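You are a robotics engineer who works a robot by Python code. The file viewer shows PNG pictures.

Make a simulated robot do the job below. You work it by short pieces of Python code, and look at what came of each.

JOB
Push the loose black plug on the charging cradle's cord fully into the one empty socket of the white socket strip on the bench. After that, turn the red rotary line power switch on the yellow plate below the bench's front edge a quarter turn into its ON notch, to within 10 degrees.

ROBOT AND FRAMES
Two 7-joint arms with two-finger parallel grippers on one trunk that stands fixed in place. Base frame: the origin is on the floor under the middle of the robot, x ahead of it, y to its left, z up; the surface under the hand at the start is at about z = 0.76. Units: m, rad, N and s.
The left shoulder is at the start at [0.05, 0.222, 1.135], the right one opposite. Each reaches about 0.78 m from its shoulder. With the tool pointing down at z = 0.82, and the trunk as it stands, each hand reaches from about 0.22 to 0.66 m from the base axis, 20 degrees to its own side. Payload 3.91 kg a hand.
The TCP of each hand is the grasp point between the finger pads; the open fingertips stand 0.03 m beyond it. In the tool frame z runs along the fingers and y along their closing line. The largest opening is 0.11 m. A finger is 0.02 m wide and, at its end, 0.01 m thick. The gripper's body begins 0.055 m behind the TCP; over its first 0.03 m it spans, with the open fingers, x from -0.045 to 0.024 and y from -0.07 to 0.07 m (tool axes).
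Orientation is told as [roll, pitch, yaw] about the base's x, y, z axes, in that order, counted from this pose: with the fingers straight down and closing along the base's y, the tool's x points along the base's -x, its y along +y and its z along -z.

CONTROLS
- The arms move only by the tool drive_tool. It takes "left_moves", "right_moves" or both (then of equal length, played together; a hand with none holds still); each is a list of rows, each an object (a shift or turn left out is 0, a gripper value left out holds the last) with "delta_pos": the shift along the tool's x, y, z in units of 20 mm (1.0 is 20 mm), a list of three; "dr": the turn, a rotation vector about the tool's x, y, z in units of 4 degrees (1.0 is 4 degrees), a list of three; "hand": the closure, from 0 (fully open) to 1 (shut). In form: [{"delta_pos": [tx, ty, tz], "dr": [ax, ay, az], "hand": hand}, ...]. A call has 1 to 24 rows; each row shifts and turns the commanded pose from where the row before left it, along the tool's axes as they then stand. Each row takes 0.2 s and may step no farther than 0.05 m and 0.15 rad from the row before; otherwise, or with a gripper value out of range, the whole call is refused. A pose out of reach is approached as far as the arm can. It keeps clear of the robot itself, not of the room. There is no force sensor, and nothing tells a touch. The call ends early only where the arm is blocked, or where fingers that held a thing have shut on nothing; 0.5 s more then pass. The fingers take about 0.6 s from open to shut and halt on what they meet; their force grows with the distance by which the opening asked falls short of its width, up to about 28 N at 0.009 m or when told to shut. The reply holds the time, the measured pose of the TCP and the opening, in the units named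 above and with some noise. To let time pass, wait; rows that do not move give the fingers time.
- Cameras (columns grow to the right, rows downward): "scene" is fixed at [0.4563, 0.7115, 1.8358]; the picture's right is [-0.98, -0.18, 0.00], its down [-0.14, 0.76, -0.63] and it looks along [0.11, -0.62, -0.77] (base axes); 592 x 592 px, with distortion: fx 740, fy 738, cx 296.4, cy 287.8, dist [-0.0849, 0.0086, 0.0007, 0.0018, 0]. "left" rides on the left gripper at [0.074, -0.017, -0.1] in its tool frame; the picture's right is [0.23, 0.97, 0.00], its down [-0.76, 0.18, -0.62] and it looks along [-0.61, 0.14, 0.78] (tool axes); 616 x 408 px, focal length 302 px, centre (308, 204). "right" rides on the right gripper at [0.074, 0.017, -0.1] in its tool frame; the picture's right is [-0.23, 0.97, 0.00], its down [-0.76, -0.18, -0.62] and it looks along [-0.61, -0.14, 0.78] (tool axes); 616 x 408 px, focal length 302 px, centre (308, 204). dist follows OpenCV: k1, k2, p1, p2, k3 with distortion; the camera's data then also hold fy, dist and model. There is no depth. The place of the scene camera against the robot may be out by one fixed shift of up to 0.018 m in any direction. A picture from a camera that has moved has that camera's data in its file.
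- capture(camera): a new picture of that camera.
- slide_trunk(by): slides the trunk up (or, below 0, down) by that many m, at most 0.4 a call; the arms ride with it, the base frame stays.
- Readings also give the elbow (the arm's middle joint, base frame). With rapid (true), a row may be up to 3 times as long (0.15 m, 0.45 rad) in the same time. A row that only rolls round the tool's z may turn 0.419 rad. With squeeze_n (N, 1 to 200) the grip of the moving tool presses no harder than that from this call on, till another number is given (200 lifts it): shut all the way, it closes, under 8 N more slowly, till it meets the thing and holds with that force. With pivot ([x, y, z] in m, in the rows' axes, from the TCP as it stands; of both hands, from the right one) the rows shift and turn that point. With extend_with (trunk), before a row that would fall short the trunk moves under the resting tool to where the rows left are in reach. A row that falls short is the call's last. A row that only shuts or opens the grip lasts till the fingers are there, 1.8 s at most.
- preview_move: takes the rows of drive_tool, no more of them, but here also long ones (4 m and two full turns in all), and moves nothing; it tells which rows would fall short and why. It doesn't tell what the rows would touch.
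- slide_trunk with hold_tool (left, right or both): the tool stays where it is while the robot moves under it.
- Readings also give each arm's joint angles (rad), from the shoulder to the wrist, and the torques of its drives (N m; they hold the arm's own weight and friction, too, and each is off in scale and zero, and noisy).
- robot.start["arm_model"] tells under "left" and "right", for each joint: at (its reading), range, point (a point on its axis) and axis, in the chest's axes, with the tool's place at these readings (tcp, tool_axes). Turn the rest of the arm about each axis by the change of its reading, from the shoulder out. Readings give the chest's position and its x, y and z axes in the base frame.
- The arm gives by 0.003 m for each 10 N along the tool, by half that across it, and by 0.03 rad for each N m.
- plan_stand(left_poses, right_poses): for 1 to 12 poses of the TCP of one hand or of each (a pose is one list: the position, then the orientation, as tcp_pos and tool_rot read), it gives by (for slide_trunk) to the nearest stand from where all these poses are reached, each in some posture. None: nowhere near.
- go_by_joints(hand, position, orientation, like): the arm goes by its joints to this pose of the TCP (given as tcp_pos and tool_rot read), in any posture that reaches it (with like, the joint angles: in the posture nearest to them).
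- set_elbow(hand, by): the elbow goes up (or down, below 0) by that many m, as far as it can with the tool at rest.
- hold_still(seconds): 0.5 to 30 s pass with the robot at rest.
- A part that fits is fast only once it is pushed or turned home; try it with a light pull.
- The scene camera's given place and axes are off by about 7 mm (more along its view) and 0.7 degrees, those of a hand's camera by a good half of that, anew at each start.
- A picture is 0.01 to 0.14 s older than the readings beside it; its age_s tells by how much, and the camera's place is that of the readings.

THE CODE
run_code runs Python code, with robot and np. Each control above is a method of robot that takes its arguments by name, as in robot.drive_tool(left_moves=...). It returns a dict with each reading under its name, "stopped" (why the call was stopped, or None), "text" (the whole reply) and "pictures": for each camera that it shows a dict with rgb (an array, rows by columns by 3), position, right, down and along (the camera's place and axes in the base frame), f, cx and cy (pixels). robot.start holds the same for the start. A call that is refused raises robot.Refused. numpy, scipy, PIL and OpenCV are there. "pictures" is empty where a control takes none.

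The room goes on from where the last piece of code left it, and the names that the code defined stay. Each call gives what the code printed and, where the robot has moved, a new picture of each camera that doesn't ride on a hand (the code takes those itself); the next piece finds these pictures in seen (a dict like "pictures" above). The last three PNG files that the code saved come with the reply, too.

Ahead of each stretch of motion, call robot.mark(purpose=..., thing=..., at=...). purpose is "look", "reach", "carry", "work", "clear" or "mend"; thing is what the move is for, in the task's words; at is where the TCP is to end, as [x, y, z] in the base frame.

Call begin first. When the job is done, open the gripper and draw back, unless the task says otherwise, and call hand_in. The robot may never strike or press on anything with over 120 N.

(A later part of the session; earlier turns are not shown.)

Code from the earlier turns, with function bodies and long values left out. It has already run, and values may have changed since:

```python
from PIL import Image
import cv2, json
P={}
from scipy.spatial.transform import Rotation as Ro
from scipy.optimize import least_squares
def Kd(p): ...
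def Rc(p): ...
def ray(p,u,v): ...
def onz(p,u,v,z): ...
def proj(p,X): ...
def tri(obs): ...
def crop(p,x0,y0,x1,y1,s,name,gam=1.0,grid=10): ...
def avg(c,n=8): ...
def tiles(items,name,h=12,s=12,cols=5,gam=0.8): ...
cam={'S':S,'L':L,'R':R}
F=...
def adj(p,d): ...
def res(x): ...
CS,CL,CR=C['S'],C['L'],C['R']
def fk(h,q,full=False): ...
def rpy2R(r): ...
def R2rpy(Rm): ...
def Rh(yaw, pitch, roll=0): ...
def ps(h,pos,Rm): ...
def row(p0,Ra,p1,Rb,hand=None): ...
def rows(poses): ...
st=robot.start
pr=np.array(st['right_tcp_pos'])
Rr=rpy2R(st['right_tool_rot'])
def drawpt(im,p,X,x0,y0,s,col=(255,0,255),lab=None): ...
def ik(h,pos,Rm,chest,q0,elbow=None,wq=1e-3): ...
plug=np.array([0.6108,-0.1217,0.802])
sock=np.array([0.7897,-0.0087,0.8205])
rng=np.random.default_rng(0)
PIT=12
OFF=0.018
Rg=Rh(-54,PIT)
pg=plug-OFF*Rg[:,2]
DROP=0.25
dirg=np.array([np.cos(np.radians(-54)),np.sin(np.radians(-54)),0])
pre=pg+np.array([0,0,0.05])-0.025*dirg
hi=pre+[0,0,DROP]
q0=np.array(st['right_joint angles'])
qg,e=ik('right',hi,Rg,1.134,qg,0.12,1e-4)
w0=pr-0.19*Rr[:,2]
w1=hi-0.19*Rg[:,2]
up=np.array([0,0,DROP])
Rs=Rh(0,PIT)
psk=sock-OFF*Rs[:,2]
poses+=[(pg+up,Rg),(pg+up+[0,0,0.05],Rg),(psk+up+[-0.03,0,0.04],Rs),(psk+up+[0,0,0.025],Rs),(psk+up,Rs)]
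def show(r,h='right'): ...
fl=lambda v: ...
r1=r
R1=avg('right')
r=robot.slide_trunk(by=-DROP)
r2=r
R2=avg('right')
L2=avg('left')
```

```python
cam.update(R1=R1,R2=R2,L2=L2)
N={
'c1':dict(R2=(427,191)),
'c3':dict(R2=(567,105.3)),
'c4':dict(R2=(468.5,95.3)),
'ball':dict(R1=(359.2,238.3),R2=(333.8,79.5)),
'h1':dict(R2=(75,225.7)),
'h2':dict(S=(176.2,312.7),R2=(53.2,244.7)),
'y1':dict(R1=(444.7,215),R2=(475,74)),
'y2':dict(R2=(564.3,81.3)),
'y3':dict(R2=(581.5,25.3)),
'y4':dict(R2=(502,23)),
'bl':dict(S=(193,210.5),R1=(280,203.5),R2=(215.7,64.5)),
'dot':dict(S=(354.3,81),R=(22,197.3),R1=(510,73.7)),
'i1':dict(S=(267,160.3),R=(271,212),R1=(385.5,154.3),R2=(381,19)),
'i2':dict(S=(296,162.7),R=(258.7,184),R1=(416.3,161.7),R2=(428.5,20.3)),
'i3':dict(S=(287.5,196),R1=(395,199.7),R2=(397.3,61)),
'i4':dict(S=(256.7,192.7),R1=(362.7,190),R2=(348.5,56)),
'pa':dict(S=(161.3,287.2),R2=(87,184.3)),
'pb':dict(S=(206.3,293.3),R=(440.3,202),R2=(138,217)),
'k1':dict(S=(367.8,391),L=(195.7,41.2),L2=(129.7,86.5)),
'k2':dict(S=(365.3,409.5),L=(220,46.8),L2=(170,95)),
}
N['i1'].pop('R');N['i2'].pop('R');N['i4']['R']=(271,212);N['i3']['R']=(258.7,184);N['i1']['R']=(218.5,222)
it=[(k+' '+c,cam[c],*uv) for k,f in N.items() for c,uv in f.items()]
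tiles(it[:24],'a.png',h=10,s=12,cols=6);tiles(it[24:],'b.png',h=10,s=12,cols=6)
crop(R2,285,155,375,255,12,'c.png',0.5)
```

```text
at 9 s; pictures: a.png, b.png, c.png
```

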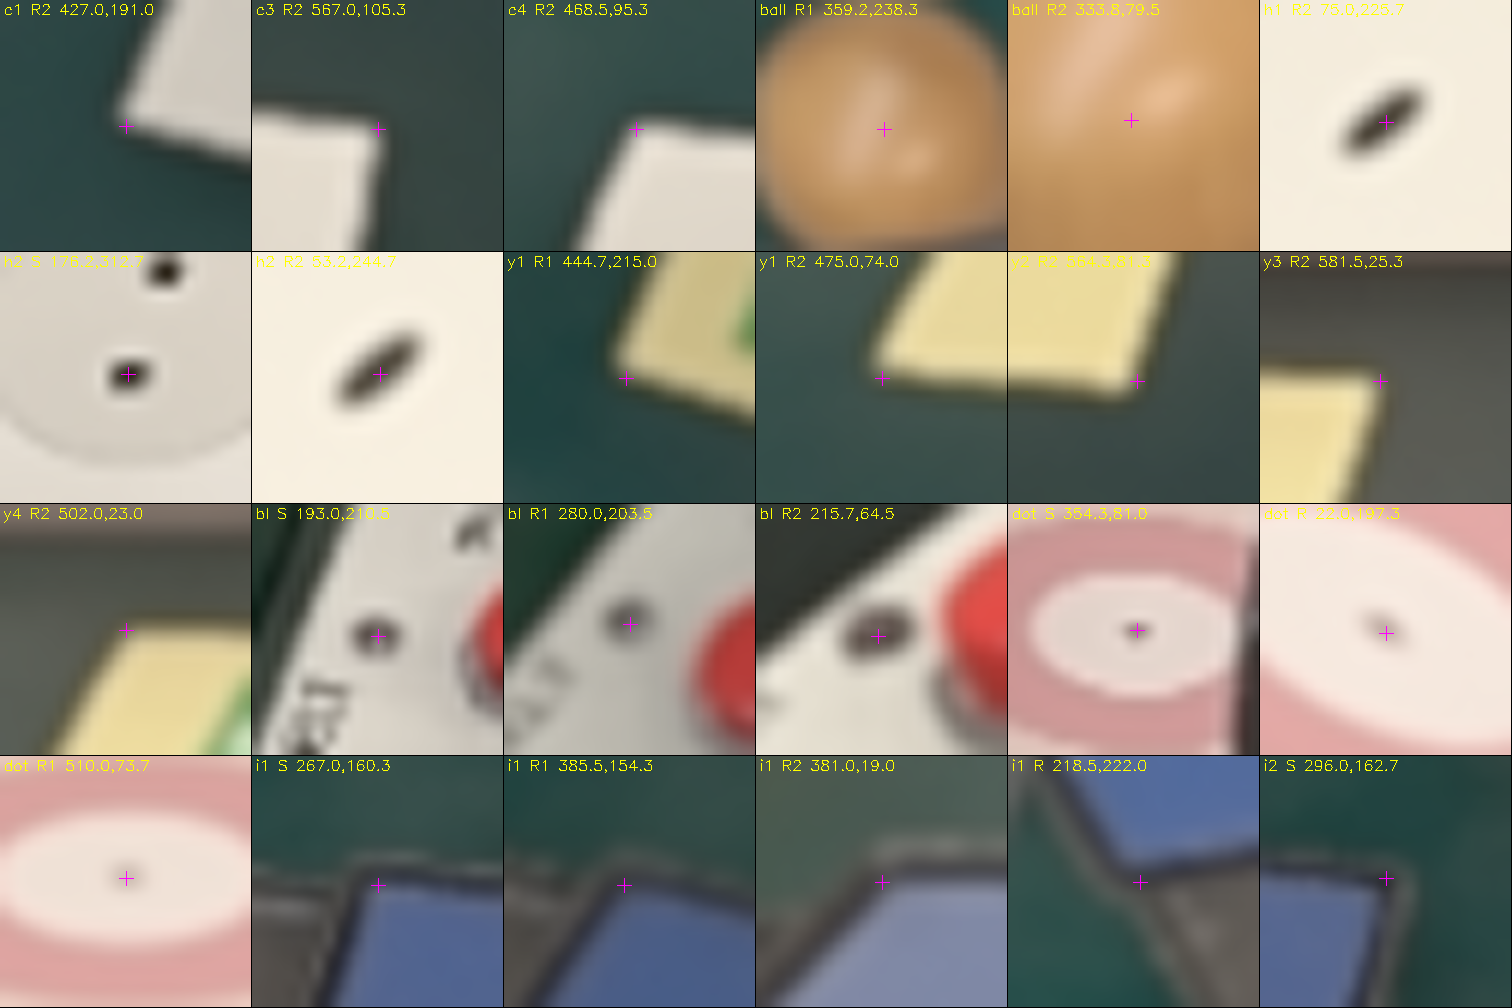

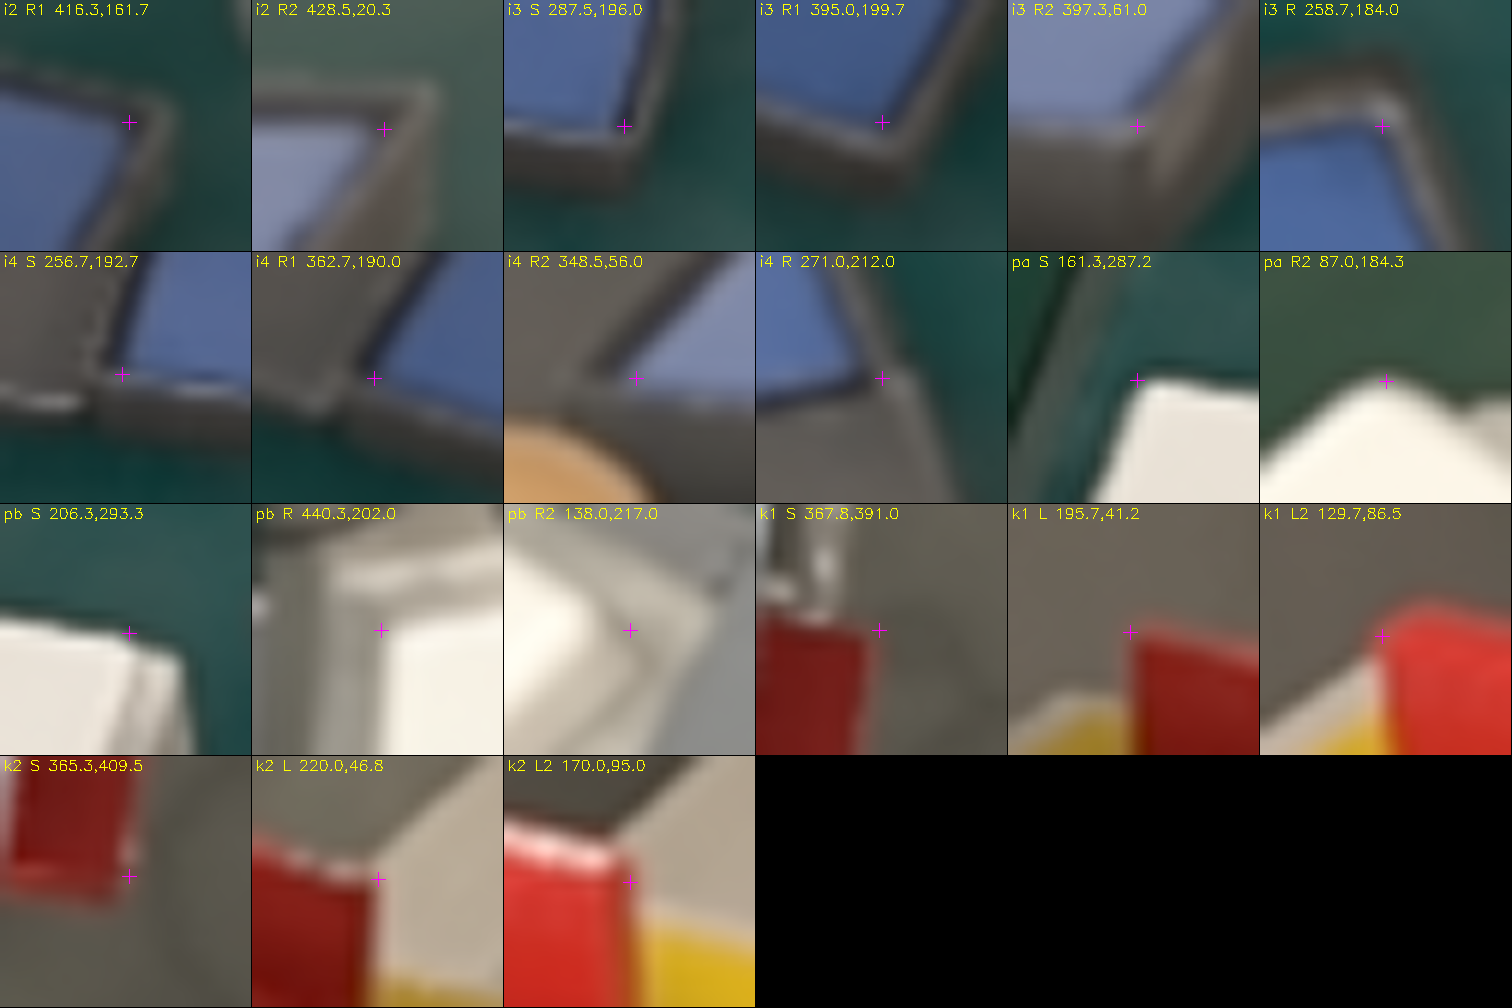

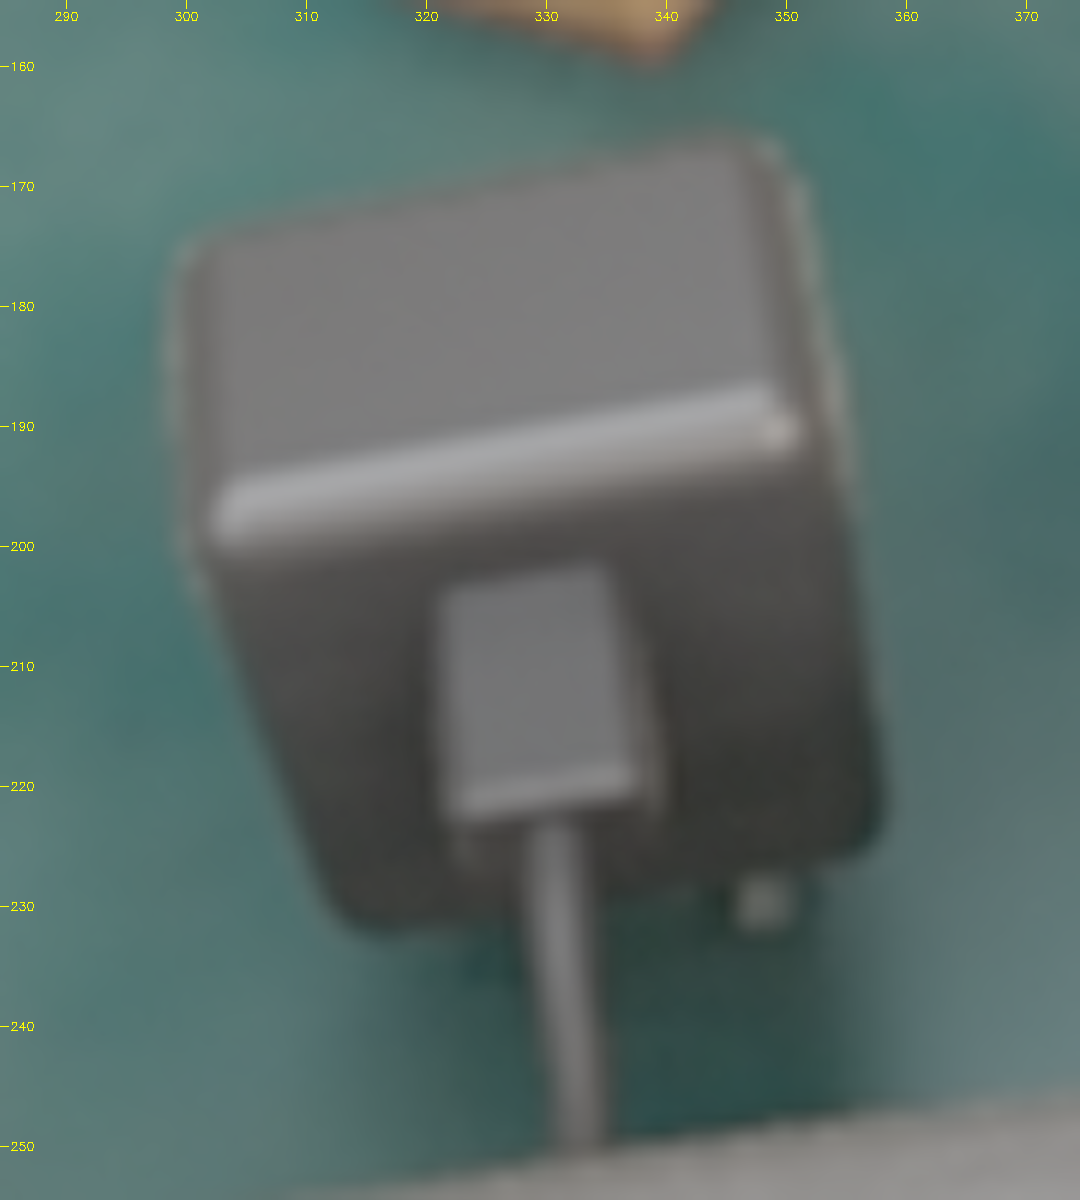

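```python
N={
'c1':dict(R2=(426.2,190.7)),
'c3':dict(R2=(567.3,104.9)),
'c4':dict(R2=(468.1,94.7)),
'ball':dict(R1=(359.0,238.3),R2=(333.8,79.5)),
'h1':dict(R2=(74.8,225.7)),
'h2':dict(S=(176.2,312.8),R2=(53.1,244.4)),
'y1':dict(R1=(443.6,214.2),R2=(474,73.6)),
'y2':dict(R2=(563.8,82.3)),
'y3':dict(R2=(581.4,24.9)),
'y4':dict(R2=(501.8,22.8)),
'bl':dict(S=(192.9,210.5),R1=(279.8,203.3),R2=(215.7,64.3)),
'dot':dict(S=(354.3,81),R=(21.9,197.1),R1=(509.9,73.6)),
'i1':dict(S=(266.2,160.3),R1=(385.5,154.2),R2=(381.5,19.1),R=(217,220.8)),
'i2':dict(S=(295.1,163.6),R1=(416.3,161.7),R2=(427.9,19.6)),
}
for k,f in N.items(): F.setdefault(k,{}).update(f)
def toolpose(p,side):
    # nominal camera-in-tool
    return p
def cam_in_tool(p,r,h):
    Rt=rpy2R(r[h+'_tool_rot']);t=np.array(r[h+'_tcp_pos'])
    return Rt.T@(p['position']-t),Rc(p)@Rt
for p,rr in [(P['right'],st),(R1,r1),(R2,r2)]: print(*[np.round(a,4) for a in cam_in_tool(p,rr,'right')])
ps_=[robot.capture(camera='right')['pictures']['right'] for i in range(4)]
print([ (p['position'],p['along']) for p in ps_])
scr=[(106.3,312.2),(186.1,301.9),(413.2,270.9),(522.7,256.1)]
tiles([('s',R2,*uv) for uv in scr]+[('f',R1,*uv) for uv in [(202,163),(217,190),(427,117),(426,151)]],'a.png',h=16,s=10,cols=4,gam=0.6)
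```

```text
[ 0.0724  0.0173 -0.1006] [[-2.287e-01  9.735e-01 -8.000e-04]
 [-7.613e-01 -1.794e-01 -6.231e-01]
 [-6.067e-01 -1.419e-01  7.821e-01]]
[ 0.0733  0.0172 -0.0997] [[-0.2249  0.9744  0.0015]
 [-0.7612 -0.1748 -0.6245]
 [-0.6082 -0.1417  0.781 ]]
[ 0.0727  0.0174 -0.1007] [[-0.2273  0.9738  0.0013]
 [-0.7625 -0.1772 -0.6223]
 [-0.6057 -0.1423  0.7829]]
[(array([ 0.5229, -0.0308,  0.9482]), array([ 0.4902, -0.4363, -0.7546])), (array([ 0.5229, -0.0308,  0.9482]), array([ 0.4902, -0.4363, -0.7546])), (array([ 0.5229, -0.0308,  0.9482]), array([ 0.4902, -0.4363, -0.7546])), (array([ 0.5229, -0.0308,  0.9482]), array([ 0.4902, -0.4363, -0.7546]))]
at 9 s; pictures: a.png
```

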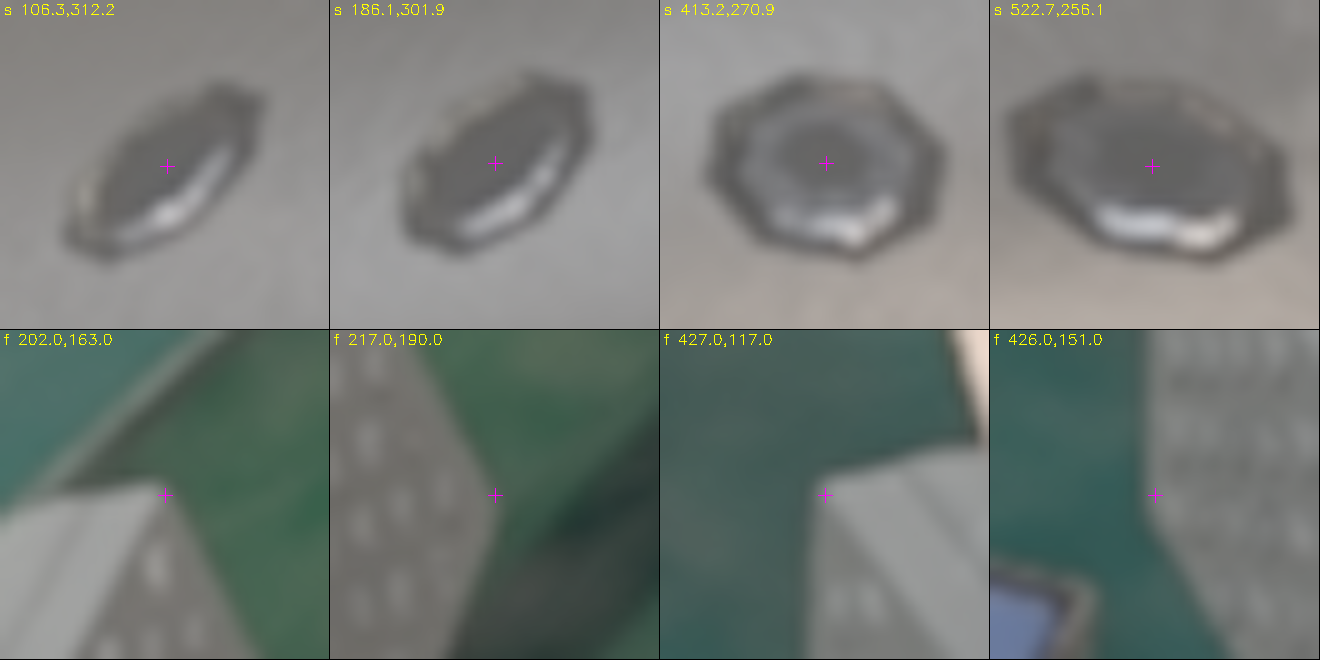

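```python
Rn=np.array([[-0.2275,0.9738,0],[-0.7613,-0.1779,-0.6235],[-0.6072,-0.1419,0.7818]]);u_,_,v_=np.linalg.svd(Rn);Rn=u_@v_
TR=dict(position=np.array([0.0735,0.0172,-0.1003]),right=Rn[0],down=Rn[1],along=Rn[2],f=301.5,cx=308.,cy=204.)
fing=[((0.01,-0.055,0.03),(201.7,161.6)),((-0.01,-0.055,0.03),(217.6,191)),((0.01,0.055,0.03),(426.1,115.5)),((-0.01,0.055,0.03),(425,153))]
scr=[(105.9,312.7),(186.2,302.0),(413.1,271.3),(522.4,256.3)]
print([np.round(proj(TR,X)[0]-uv,1) for X,uv in fing])
def fproj(p,X):
    c=(np.atleast_2d(X)-p['position'])@Rc(p).T; x=c[:,0]/c[:,2];y=c[:,1]/c[:,2]
    if 'dist' in p:
        k1,k2,p1,p2,k3=p['dist'];r2_=x*x+y*y;g=1+k1*r2_+k2*r2_**2
        x,y=x*g+2*p1*x*y+p2*(r2_+2*x*x),y*g+p1*(r2_+2*y*y)+2*p2*x*y
    return np.c_[p['f']*x+p['cx'],p.get('fy',p['f'])*y+p['cy']]
def bundle(usef=True,verbose=True):
    names=list(F); views=[v for v in cam if v!='S' and any(v in F[k] for k in F)]
    X0=np.array([tri([(cam[c],*uv) for c,uv in F[k].items()])[0] for k in names])
    n0=18+1+4+6*len(views)
    def cams(x):
        D={c:x[6*i:6*i+6] for i,c in enumerate('SLR')}
        Cc={'S':adj(cam['S'],D['S'])}
        for j,v in enumerate(views): Cc[v]=adj(adj(cam[v],D[v[0]]),x[23+6*j:29+6*j])
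        return D,Cc
    def res(x):
        D,Cc=cams(x); X=x[n0:].reshape(-1,3); r=[]
        for k,Xk in zip(names,X):
            for c,uv in F[k].items(): r+=list((fproj(Cc[c],Xk)[0]-uv)/(0.15 if k[0]=='h' or k=='dot' else 0.6 if k=='ball' else 0.35))
            if k[0] in 'cy': r.append((Xk[2]-x[18])/0.0004)
        a,b=X[names.index('h1')],X[names.index('h2')]
        r+=[(a[2]-b[2])/0.00005]
        r+=list(D['S'][:3]/0.011)+list(D['S'][3:]/0.008)
        for c in 'LR': r+=list(D[c][:3]/0.003)+list(D[c][3:]/0.005)
        for j,v in enumerate(views): r+=list(x[23+6*j:26+6*j]/0.0005)+list(x[26+6*j:29+6*j]/0.0015)
        T=adj(TR,D['R']); w=1 if usef else 1e-3
        for Xf,uv in fing: r+=list(w*(fproj(T,np.array(Xf))[0]-uv)/np.array([0.6,1.5]))
        xs,zs,y1,y2=x[19:23]
        for yy,uv in zip([-y2,-y1,y1,y2],scr): r+=list(w*(fproj(T,np.array([xs,yy,zs]))[0]-uv)/0.7)
        r.append((xs-0.024)/0.001)
        return np.array(r)
    sol=least_squares(res,np.r_[np.zeros(18),0.76,0.024,-0.06,0.022,0.04,np.zeros(6*len(views)),X0.ravel()],x_scale=0.001)
    x=sol.x; D,Cc=cams(x); Xs=dict(zip(names,x[n0:].reshape(-1,3)))
    sd=np.sqrt(np.diag(np.linalg.pinv(sol.jac.T@sol.jac)))
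    print('cost',round(sol.cost,1),'n',len(sol.fun)-len(x),'bench',round(x[18],4),np.round(x[19:23],4))
    if verbose:
        print(np.round(x[:18].reshape(3,6),4)); print('sd',np.round(sd[12:19],4))
        for j,v in enumerate(views): print(v,np.round(x[23+6*j:29+6*j],4))
    for k in ['h1','h2']: i=names.index(k); print(k,np.round(Xs[k],4),np.round(sd[n0+3*i:n0+3*i+3],4))
    return D,Cc,Xs
bundle(False); D,C,Xs=bundle(True)
```

```text
[array([-5.5,  2.3]), array([-4.6,  4. ]), array([-3.7,  0. ]), array([-2.7,  1. ])]
cost 31.5 n 88 bench 0.7593 [ 0.024  -0.0653  0.0243  0.0444]
[[ 0.0132  0.013   0.0108  0.0096  0.0009  0.0009]
 [-0.0021 -0.0013  0.0014 -0.0042 -0.0027  0.0031]
 [-0.0036  0.001  -0.0032  0.0057 -0.0033  0.0051]]
sd [0.0009 0.0009 0.0022 0.002  0.0014 0.0026 0.0022]
L [-0.0001 -0.      0.     -0.0004 -0.0002  0.0003]
R [ 0.     -0.     -0.0004  0.0002  0.0004  0.0015]
R1 [ 0.0001  0.0001  0.0001  0.0007 -0.0001 -0.0004]
R2 [-0.0003 -0.      0.0002 -0.0004 -0.0005 -0.0006]
h1 [ 0.786  -0.0187  0.7981] [0.0021 0.0009 0.0022]
h2 [7.860e-01 4.000e-04 7.981e-01] [0.0021 0.0009 0.0022]
cost 34.9 n 88 bench 0.7598 [ 0.0234 -0.0639  0.0247  0.045 ]
[[ 0.0136  0.0138  0.0152  0.0085  0.0009  0.0019]
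 [-0.0034 -0.002   0.0025 -0.0047 -0.0025  0.0042]
 [-0.0026  0.0005 -0.0022  0.006  -0.003   0.0066]]
sd [0.0002 0.0005 0.0004 0.0016 0.0012 0.0015 0.001 ]
L [-0.0001 -0.0001  0.0001 -0.0004 -0.0002  0.0004]
R [-0.0003  0.     -0.0003  0.0003  0.0016  0.0014]
R1 [ 0.      0.0002  0.0001  0.0011  0.0001 -0.0005]
R2 [-0.0004  0.0001 -0.0001 -0.0006 -0.0005 -0.0006]
h1 [ 0.7851 -0.0195  0.7979] [0.0011 0.0006 0.001 ]
h2 [ 7.850e-01 -5.000e-04  7.979e-01] [0.0012 0.0006 0.001 ]
at 9 s; pictures: none, as the robot has not moved
```

```python
def raydist(o,r,c,Rm,half):
    o=Rm.T@(o-c);r=Rm.T@r; t0=-o@r
    ts=t0+np.linspace(-0.04,0.04,801)
    q=np.abs(o+ts[:,None]*r)-half
    return (np.linalg.norm(np.maximum(q,0),axis=1)+np.minimum(q.max(1),0)).min()
def outline(p,c,Rm,dims,rad):
    half=np.array(dims)/2-rad
    sp=rng.normal(size=(600,3));sp/=np.linalg.norm(sp,axis=1)[:,None]
    pts=np.vstack([np.array([a,b,d])*half+rad*sp for a in(-1,1) for b in(-1,1) for d in(-1,1)])
    uv=fproj(p,pts@Rm.T+c).astype(np.float32); return cv2.convexHull(uv)[:,0]
def cv_(pts,x0,y0,s): return [(X/s+x0-.5,Y/s+y0-.5) for X,Y in pts]
sil={'R2':cv_([(250,220),(460,178),(690,133),(778,145),(808,200),(845,400),(868,600),(888,790),(872,845),(830,865),(650,893),(420,937),(350,932),(320,895),(250,735),(185,575),(165,420),(162,320),(180,250)],285,155,12),
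'R':cv_([(255,368),(185,500),(215,580),(300,680),(390,762),(520,752),(580,700),(585,590),(410,355)],365,100,14),
'S':cv_([(340,268),(450,225),(545,255),(574,370),(572,470),(420,568),(310,540),(280,450),(277,340)],260,245,14)}
def res(x):
    Rm=Ro.from_euler('z',x[3]).as_matrix(); dims=x[4:7]; c=np.array([x[0],x[1],x[2]-dims[2]/2]); r=[]
    for v,pts in sil.items():
        for uv in pts:
            o,d=ray(C[v],*uv); r.append((raydist(o,d,c,Rm,dims/2-x[7])-x[7])*C[v]['f']/np.linalg.norm(c-o))
    return r
s_=least_squares(res,[0.608,-0.122,0.815,np.radians(-54),0.021,0.031,0.037,0.002],x_scale=[.001,.001,.001,.02,.001,.001,.001,.001])
pf=s_.x; print(np.round(pf,4),np.degrees(pf[3]),np.round(s_.fun,1))
def drawplug(im,p,top,Rm,x0,y0,s,dims,rad,pinlen=0.019):
    c=top-Rm[:,2]*dims[2]/2
    cv2.polylines(im,[((outline(p,c,Rm,dims,rad)-[x0,y0]+.5)*s).astype(np.int32)],True,(255,0,255),1)
    for sg in(-1,1):
        a=top+Rm@np.array([0,sg*0.0095,-dims[2]]);b=a-Rm[:,2]*pinlen
        uv=((fproj(p,np.array([a,b]))-[x0,y0]+.5)*s).astype(int); cv2.line(im,tuple(map(int,uv[0])),tuple(map(int,uv[1])),(255,255,0),1)
    return im
Rp=Ro.from_euler('z',pf[3]).as_matrix()
ims=[drawplug(crop(cam[v],x0,y0,x0+w,y0+w,s,None,0.5),C[v],pf[:3],Rp,x0,y0,s,pf[4:7],pf[7],pf[2]-pf[6]-0.76) for v,x0,y0,w,s in [('R2',280,155,100,7),('R',370,112,50,14),('S',265,250,50,14),('L',63,140,50,14)]]
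Image.fromarray(np.vstack([np.hstack(ims[:2]),np.hstack(ims[2:])])).save('a.png')
```

```text
[ 0.6097 -0.1235  0.8182 -0.9374  0.0236  0.0343  0.0408  0.0046] -53.70980514463157 [-0.3 -0.2 -0.1  0.4  0.3  0.1 -0.4 -0.9 -0.1 -0.  -0.1  0.4  0.1 -0.7
  0.   0.4  0.2  0.2  0.2  0.1  0.4  0.5 -0.1 -0.1 -0.1 -0.2 -0.2  0.4
 -0.1  0.1  0.8  0.2  0.1  0.  -0.  -0.3 -0.3]
at 9 s; pictures: a.png
```

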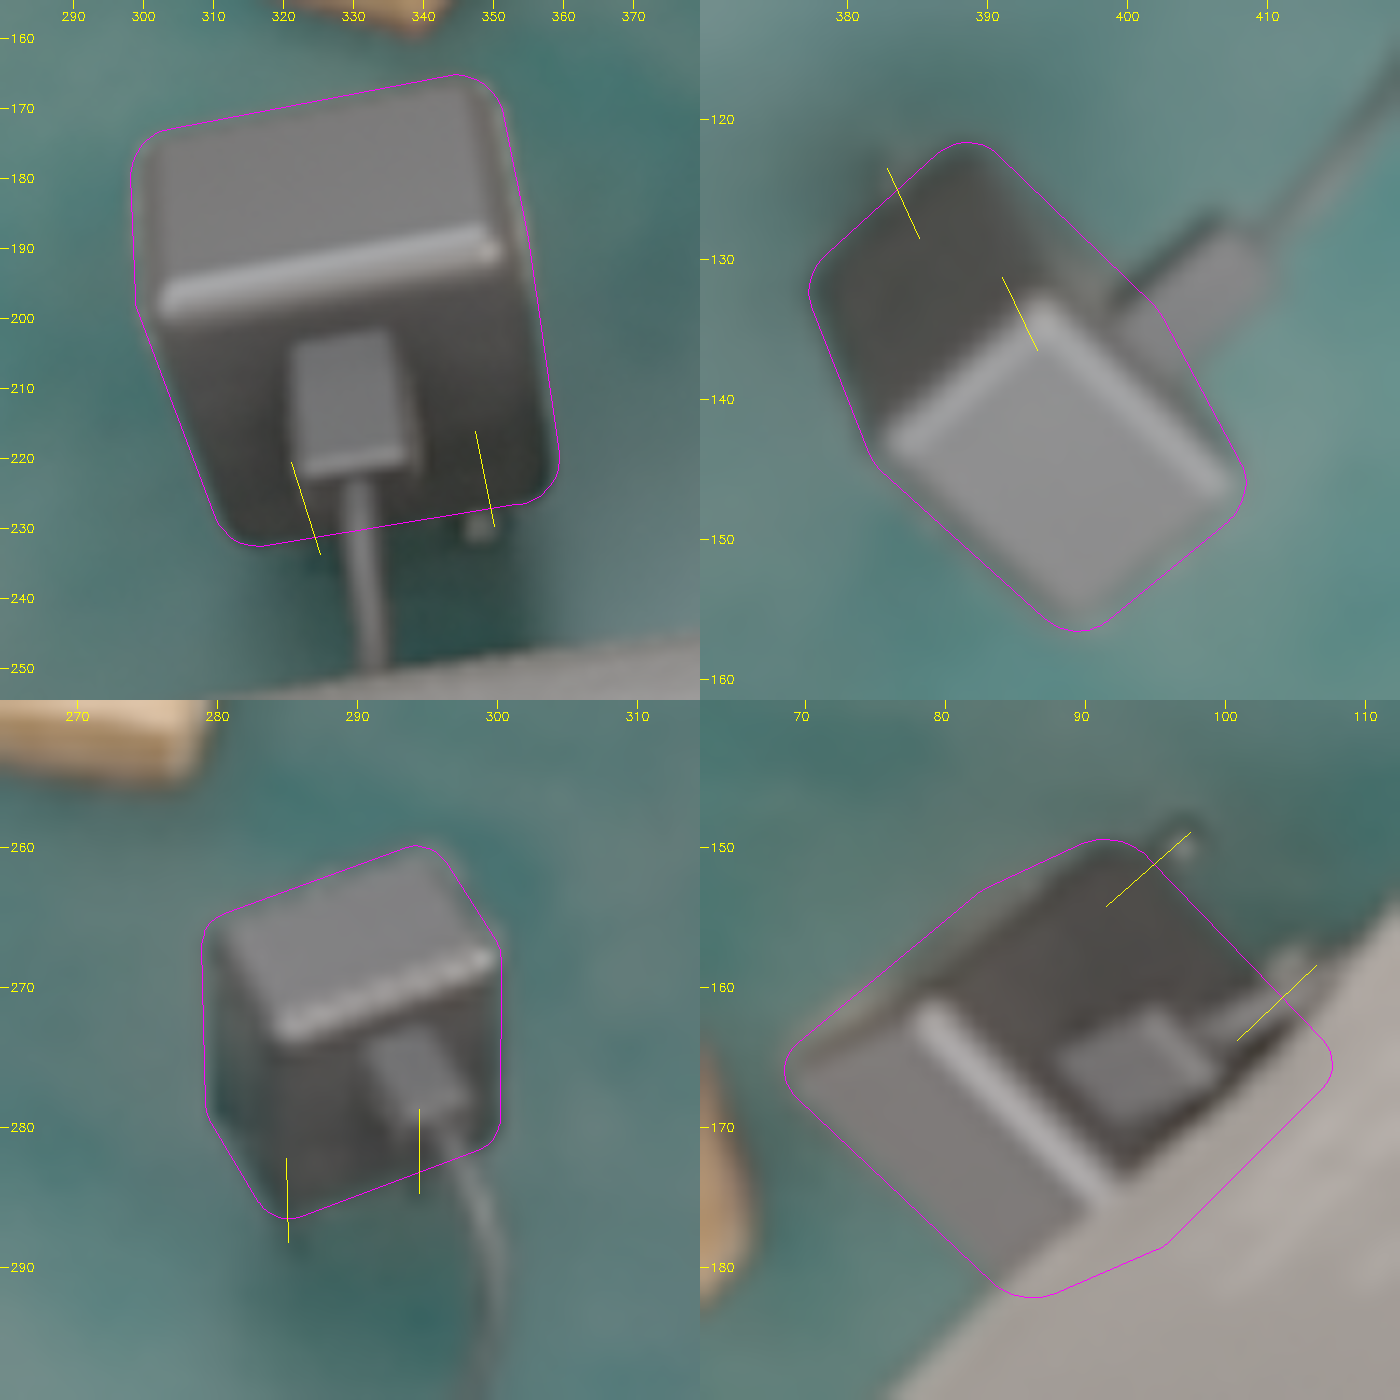

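```python
from scipy.spatial.transform import Slerp
def tool_from_cam(p):
    Rt=Rc(p).T@Rn; u_,_,v_=np.linalg.svd(Rt); Rt=u_@v_
    return p['position']-Rt@TR['position'],Rt
def ypr(Rt):
    z=Rt[:,2]; yaw=np.degrees(np.arctan2(z[1],z[0])); pit=np.degrees(-np.arcsin(z[2]))
    return np.round([yaw,pit,np.degrees(Ro.from_matrix(Rh(yaw,pit).T@Rt).as_rotvec()[2])],2)
def est(r,p):
    a=np.array(r['right_tcp_pos']);Ra=rpy2R(r['right_tool_rot']); b,Rb=tool_from_cam(p)
    print('read',a,ypr(Ra),'cam',np.round(b,4),ypr(Rb))
    return (a+b)/2,Ro.from_matrix([Ra,Rb]).mean().as_matrix()
def ease(n): 
    t=np.linspace(0,1,n+1); return 0.5-0.5*np.cos(np.pi*t)
def bez(pts,s):
    pts=[np.array(p,float) for p in pts]
    while len(pts)>1: pts=[a+(b-a)*s for a,b in zip(pts[:-1],pts[1:])]
    return pts[0]
def path(cur,ctrl,R1_,n,h0=None,h1=None):
    sl=Slerp([0,1],Ro.from_matrix([cur[1],R1_]))
    return [(bez([cur[0]]+list(ctrl),s),sl(s).as_matrix(),None if h1 is None else h0+(h1-h0)*min(1,s*1.3)) for s in ease(n)]
cur=est(r2,R2)
OFF=0.017; Rg=Rh(-53.7,PIT); plug=np.array([0.6097,-0.1235,0.8005]); pg=plug-OFF*Rg[:,2]
robot.mark(purpose='reach',thing='loose black plug',at=fl(pg))
mv=rows(path(cur,[pg+[0,0,0.015]-0.012*dirg,pg],Rg,8,0,0.5))
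print(robot.preview_move(right_moves=mv)['text'])
r=robot.drive_tool(right_moves=mv); show(r); r3=r
R3=avg('right'); S3=avg('scene'); cur=est(r3,R3); print('aim',pg)
Image.fromarray(R3['rgb'].astype(np.uint8)).resize((1232,816),Image.LANCZOS).save('r.png')
im=drawplug(crop(R3,230,80,420,250,6,None,0.55,20),adj(R3,D['R']),pf[:3],Rp,230,80,6,pf[4:7],pf[7],pf[2]-pf[6]-0.76); Image.fromarray(im).save('a.png')
```

```text
read [ 0.5858 -0.0883  0.8562] [-54.03  11.9   -0.18] cam [ 0.5855 -0.0881  0.8557] [-53.98  11.79  -0.18]
every row is in reach
stopped None t 11.0
  right_tcp_pos [0.5988, -0.1093, 0.8048]
  right_tool_rot [-0.004, 1.36, 2.201]
  right_gripper_width 0.055
  right_joint angles [1.92, -0.154, -2.33, 1.147, -2.054, 1.742, 2.143]
  right_joint torques [9.37, 2.28, 3.12, -3.89, -0.78, 0.33, 0.14]
  right_elbow [0.3291, -0.1632, 0.9705]
  chest position [0.0, 0.0008, 0.8833]
read [ 0.5988 -0.1093  0.8048] [-5.366e+01  1.208e+01  5.000e-02] cam [ 0.5999 -0.1096  0.8033] [-53.56  12.07   0.09]
aim [ 0.5998557  -0.11009861  0.8040345 ]
at 11 s; pictures: scene, r.png, a.png
```

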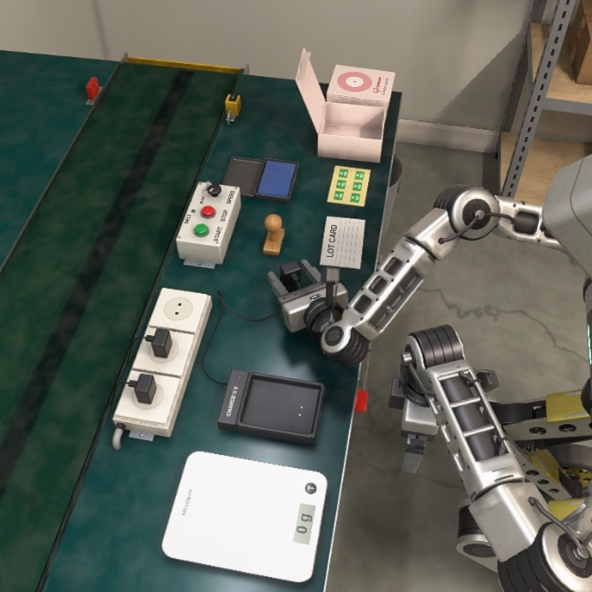

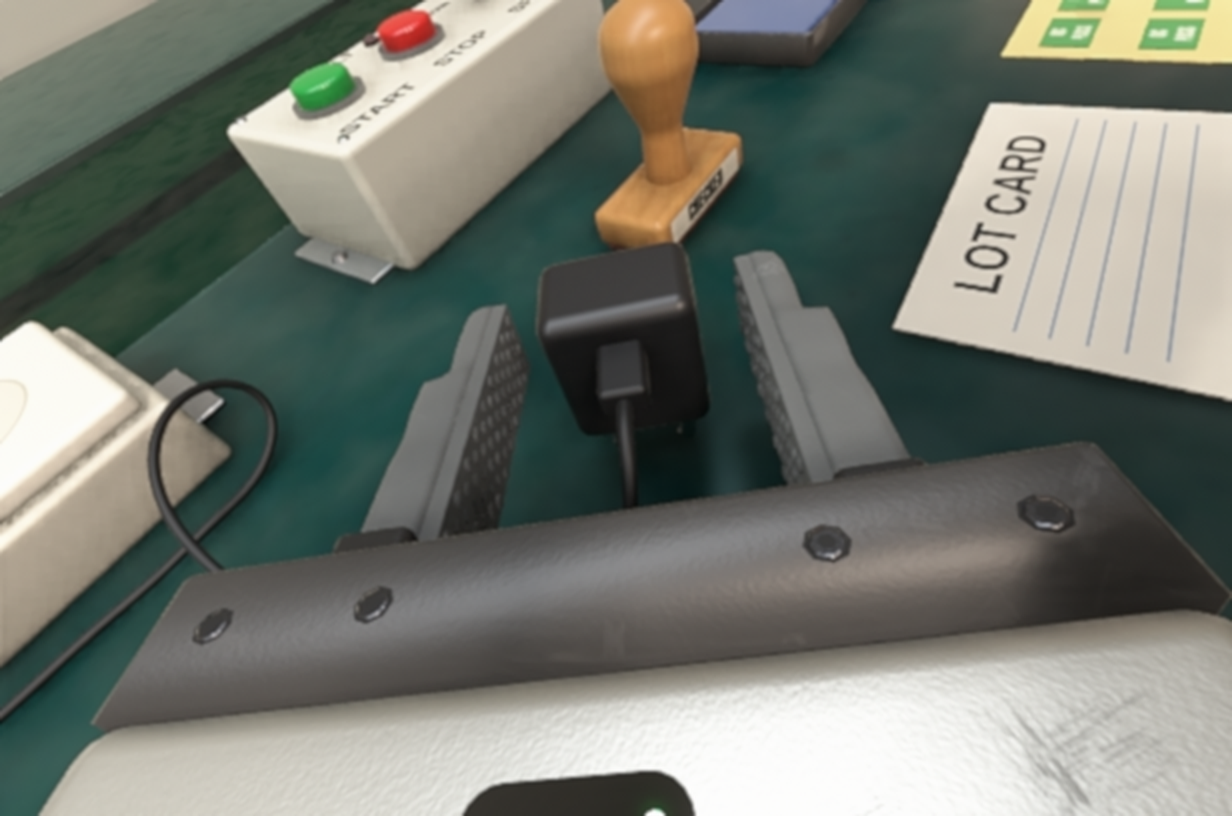

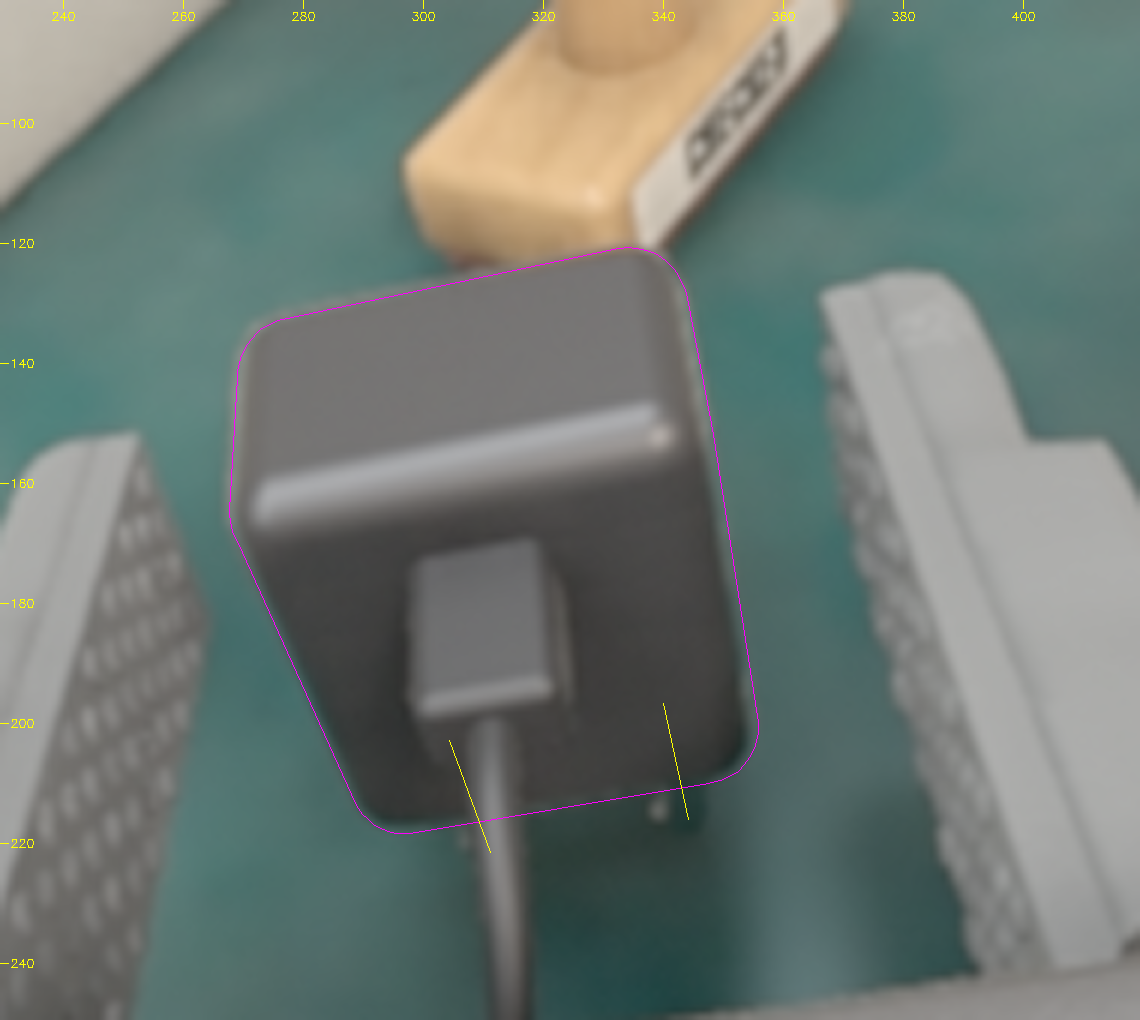

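```python
r=robot.drive_tool(right_moves=[{'hand':1.0}],squeeze_n=28); show(r); r4=r
R4=avg('right'); S4=avg('scene'); cur=est(r4,R4)
im=drawplug(crop(R4,230,80,420,250,6,None,0.55,20),adj(R4,D['R']),pf[:3],Rp,230,80,6,pf[4:7],pf[7],pf[2]-pf[6]-0.76); Image.fromarray(im).save('a.png')
```

```text
stopped None t 11.8
  right_tcp_pos [0.5989, -0.1093, 0.8049]
  right_tool_rot [-0.006, 1.36, 2.201]
  right_gripper_width 0.033
  right_joint angles [1.92, -0.154, -2.33, 1.147, -2.054, 1.742, 2.143]
  right_joint torques [9.08, 1.83, 3.1, -4.04, -0.77, 0.3, 0.07]
  right_elbow [0.3291, -0.1632, 0.9705]
  chest position [0.0, 0.0008, 0.8833]
read [ 0.5989 -0.1093  0.8049] [-53.54  12.08   0.07] cam [ 0.6    -0.1095  0.8035] [-53.56  12.08   0.1 ]
at 12 s; pictures: scene, a.png
```

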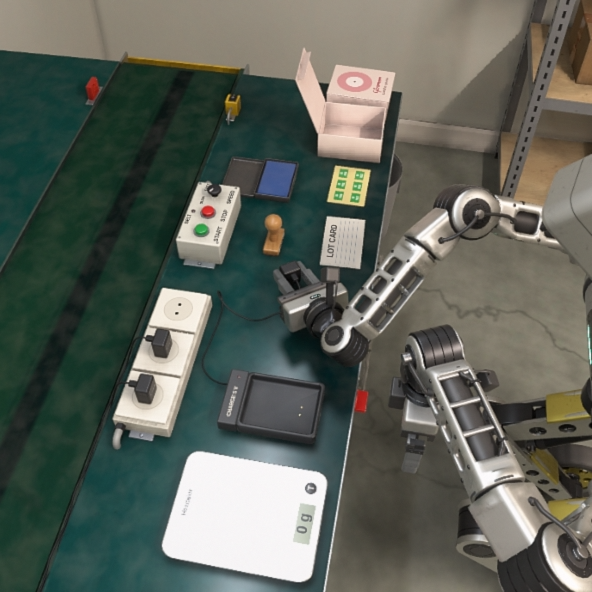

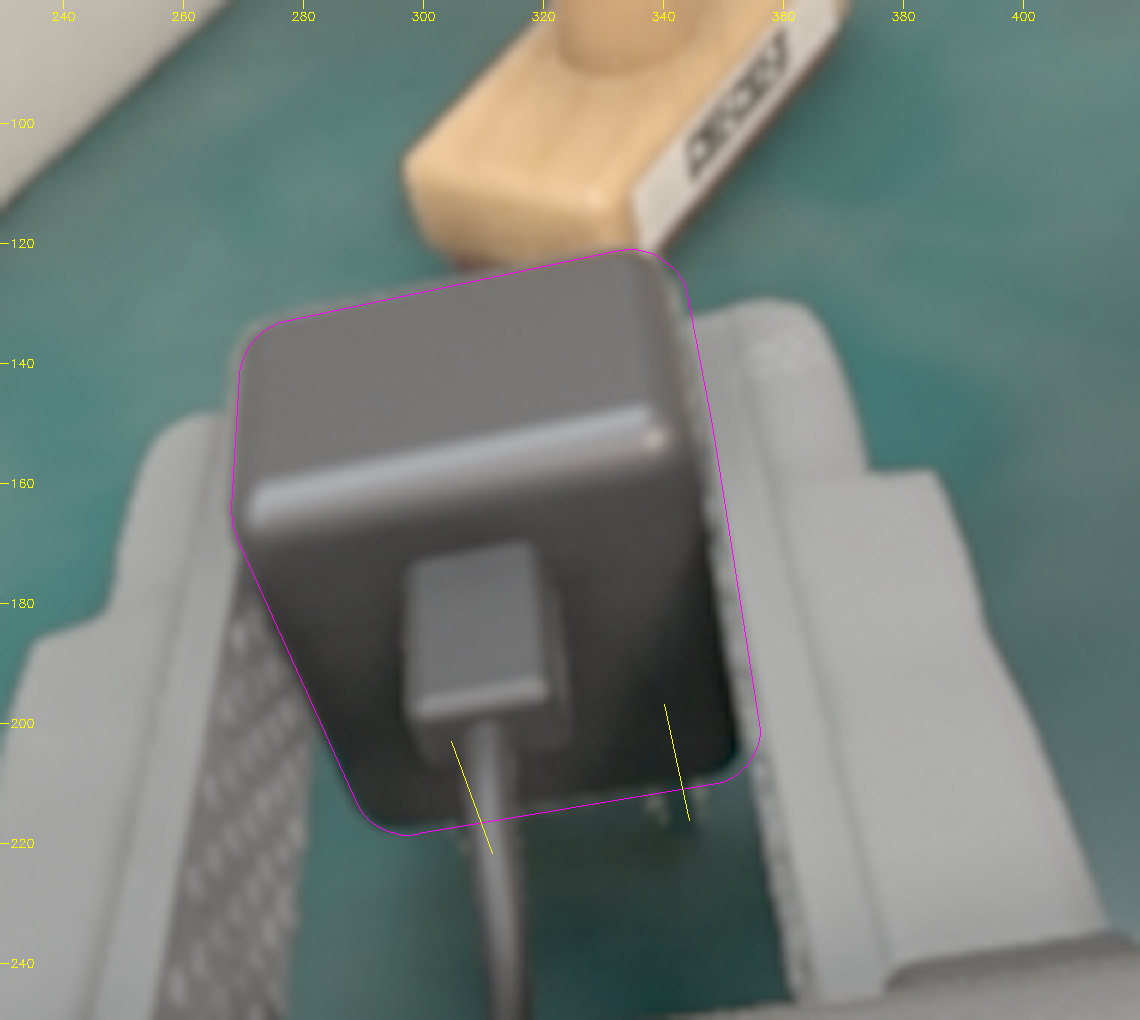

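```python
tp,tR=tool_from_cam(R4)
tip_t=tR.T@(np.array([0.6097,-0.1235,0.760])-tp); print('tip in tool',tip_t); tip_t[1]=0
Rs=Rh(0,PIT); hole=np.array([0.785,-0.010,0.798])
tgt=hole+[0,0,0.010]-Rs@tip_t; print(tgt)
cmd=(pg,Rg)
pp=path(cmd,[pg+[0,0,0.09],pg+[0.03,0.02,0.09],tgt+[-0.03,-0.005,0.035],tgt+[0,0,0.02],tgt],Rs,18)
for a in pp: print(np.round(a[0]+a[1]@tip_t,3),np.round(a[0]-0.19*a[1][:,2],3))
mv=rows(pp); print(robot.preview_move(right_moves=mv)['text'])
robot.mark(purpose='carry',thing='black plug to the empty socket',at=fl(tgt))
r=robot.drive_tool(right_moves=mv,squeeze_n=200); show(r); r5=r; cmd=(tgt,Rs)
R5=avg('right'); S5=avg('scene'); cur=est(r5,R5)
Image.fromarray(R5['rgb'].astype(np.uint8)).resize((1232,816),Image.LANCZOS).save('r.png')
crop(R5,250,110,380,260,8,'a.png',0.7)
crop(S5,140,255,230,345,12,'b.png',0.7)
```

```text
tip in tool [-0.03893477  0.00052843  0.02573988]
[ 0.76791759 -0.01        0.85143557]
[ 0.61  -0.124  0.761] [0.49  0.04  0.844]
[ 0.61  -0.124  0.764] [0.489 0.039 0.847]
[ 0.611 -0.123  0.773] [0.486 0.037 0.856]
[ 0.612 -0.122  0.787] [0.482 0.033 0.87 ]
[ 0.616 -0.12   0.802] [0.479 0.03  0.885]
[ 0.623 -0.114  0.817] [0.478 0.027 0.899]
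[ 0.636 -0.106  0.828] [0.481 0.025 0.911]
[ 0.653 -0.094  0.836] [0.489 0.025 0.919]
[ 0.675 -0.079  0.84 ] [0.502 0.027 0.923]
[ 0.699 -0.063  0.841] [0.518 0.029 0.923]
[ 0.723 -0.047  0.838] [0.536 0.029 0.921]
[ 0.745 -0.034  0.834] [0.552 0.028 0.917]
[ 0.762 -0.024  0.829] [0.564 0.023 0.912]
[ 0.773 -0.017  0.824] [0.573 0.017 0.907]
[ 0.78  -0.013  0.819] [0.578 0.009 0.902]
[ 0.783 -0.011  0.814] [0.581 0.001 0.897]
[ 0.785 -0.011  0.811] [ 0.582 -0.005  0.894]
[ 0.785 -0.01   0.809] [ 0.582 -0.009  0.892]
[ 0.785 -0.01   0.808] [ 0.582 -0.01   0.891]
every row is in reach
stopped None t 15.8
  right_tcp_pos [0.7687, -0.0085, 0.8514]
  right_tool_rot [-0.015, 1.362, 3.127]
  right_gripper_width 0.033
  right_joint angles [1.745, -0.147, -2.143, 0.572, -2.4, 0.611, 1.55]
  right_joint torques [10.59, 0.83, 3.05, -4.47, -0.42, -0.23, 0.04]
  right_elbow [0.3409, -0.1625, 0.9237]
  chest position [0.0, 0.0008, 0.8841]
read [ 0.7687 -0.0085  0.8514] [ 0.04 11.96  0.18] cam [ 0.7686 -0.0097  0.8506] [ 0.09 12.    0.19]
at 16 s; pictures: scene, r.png, a.png, b.png
```

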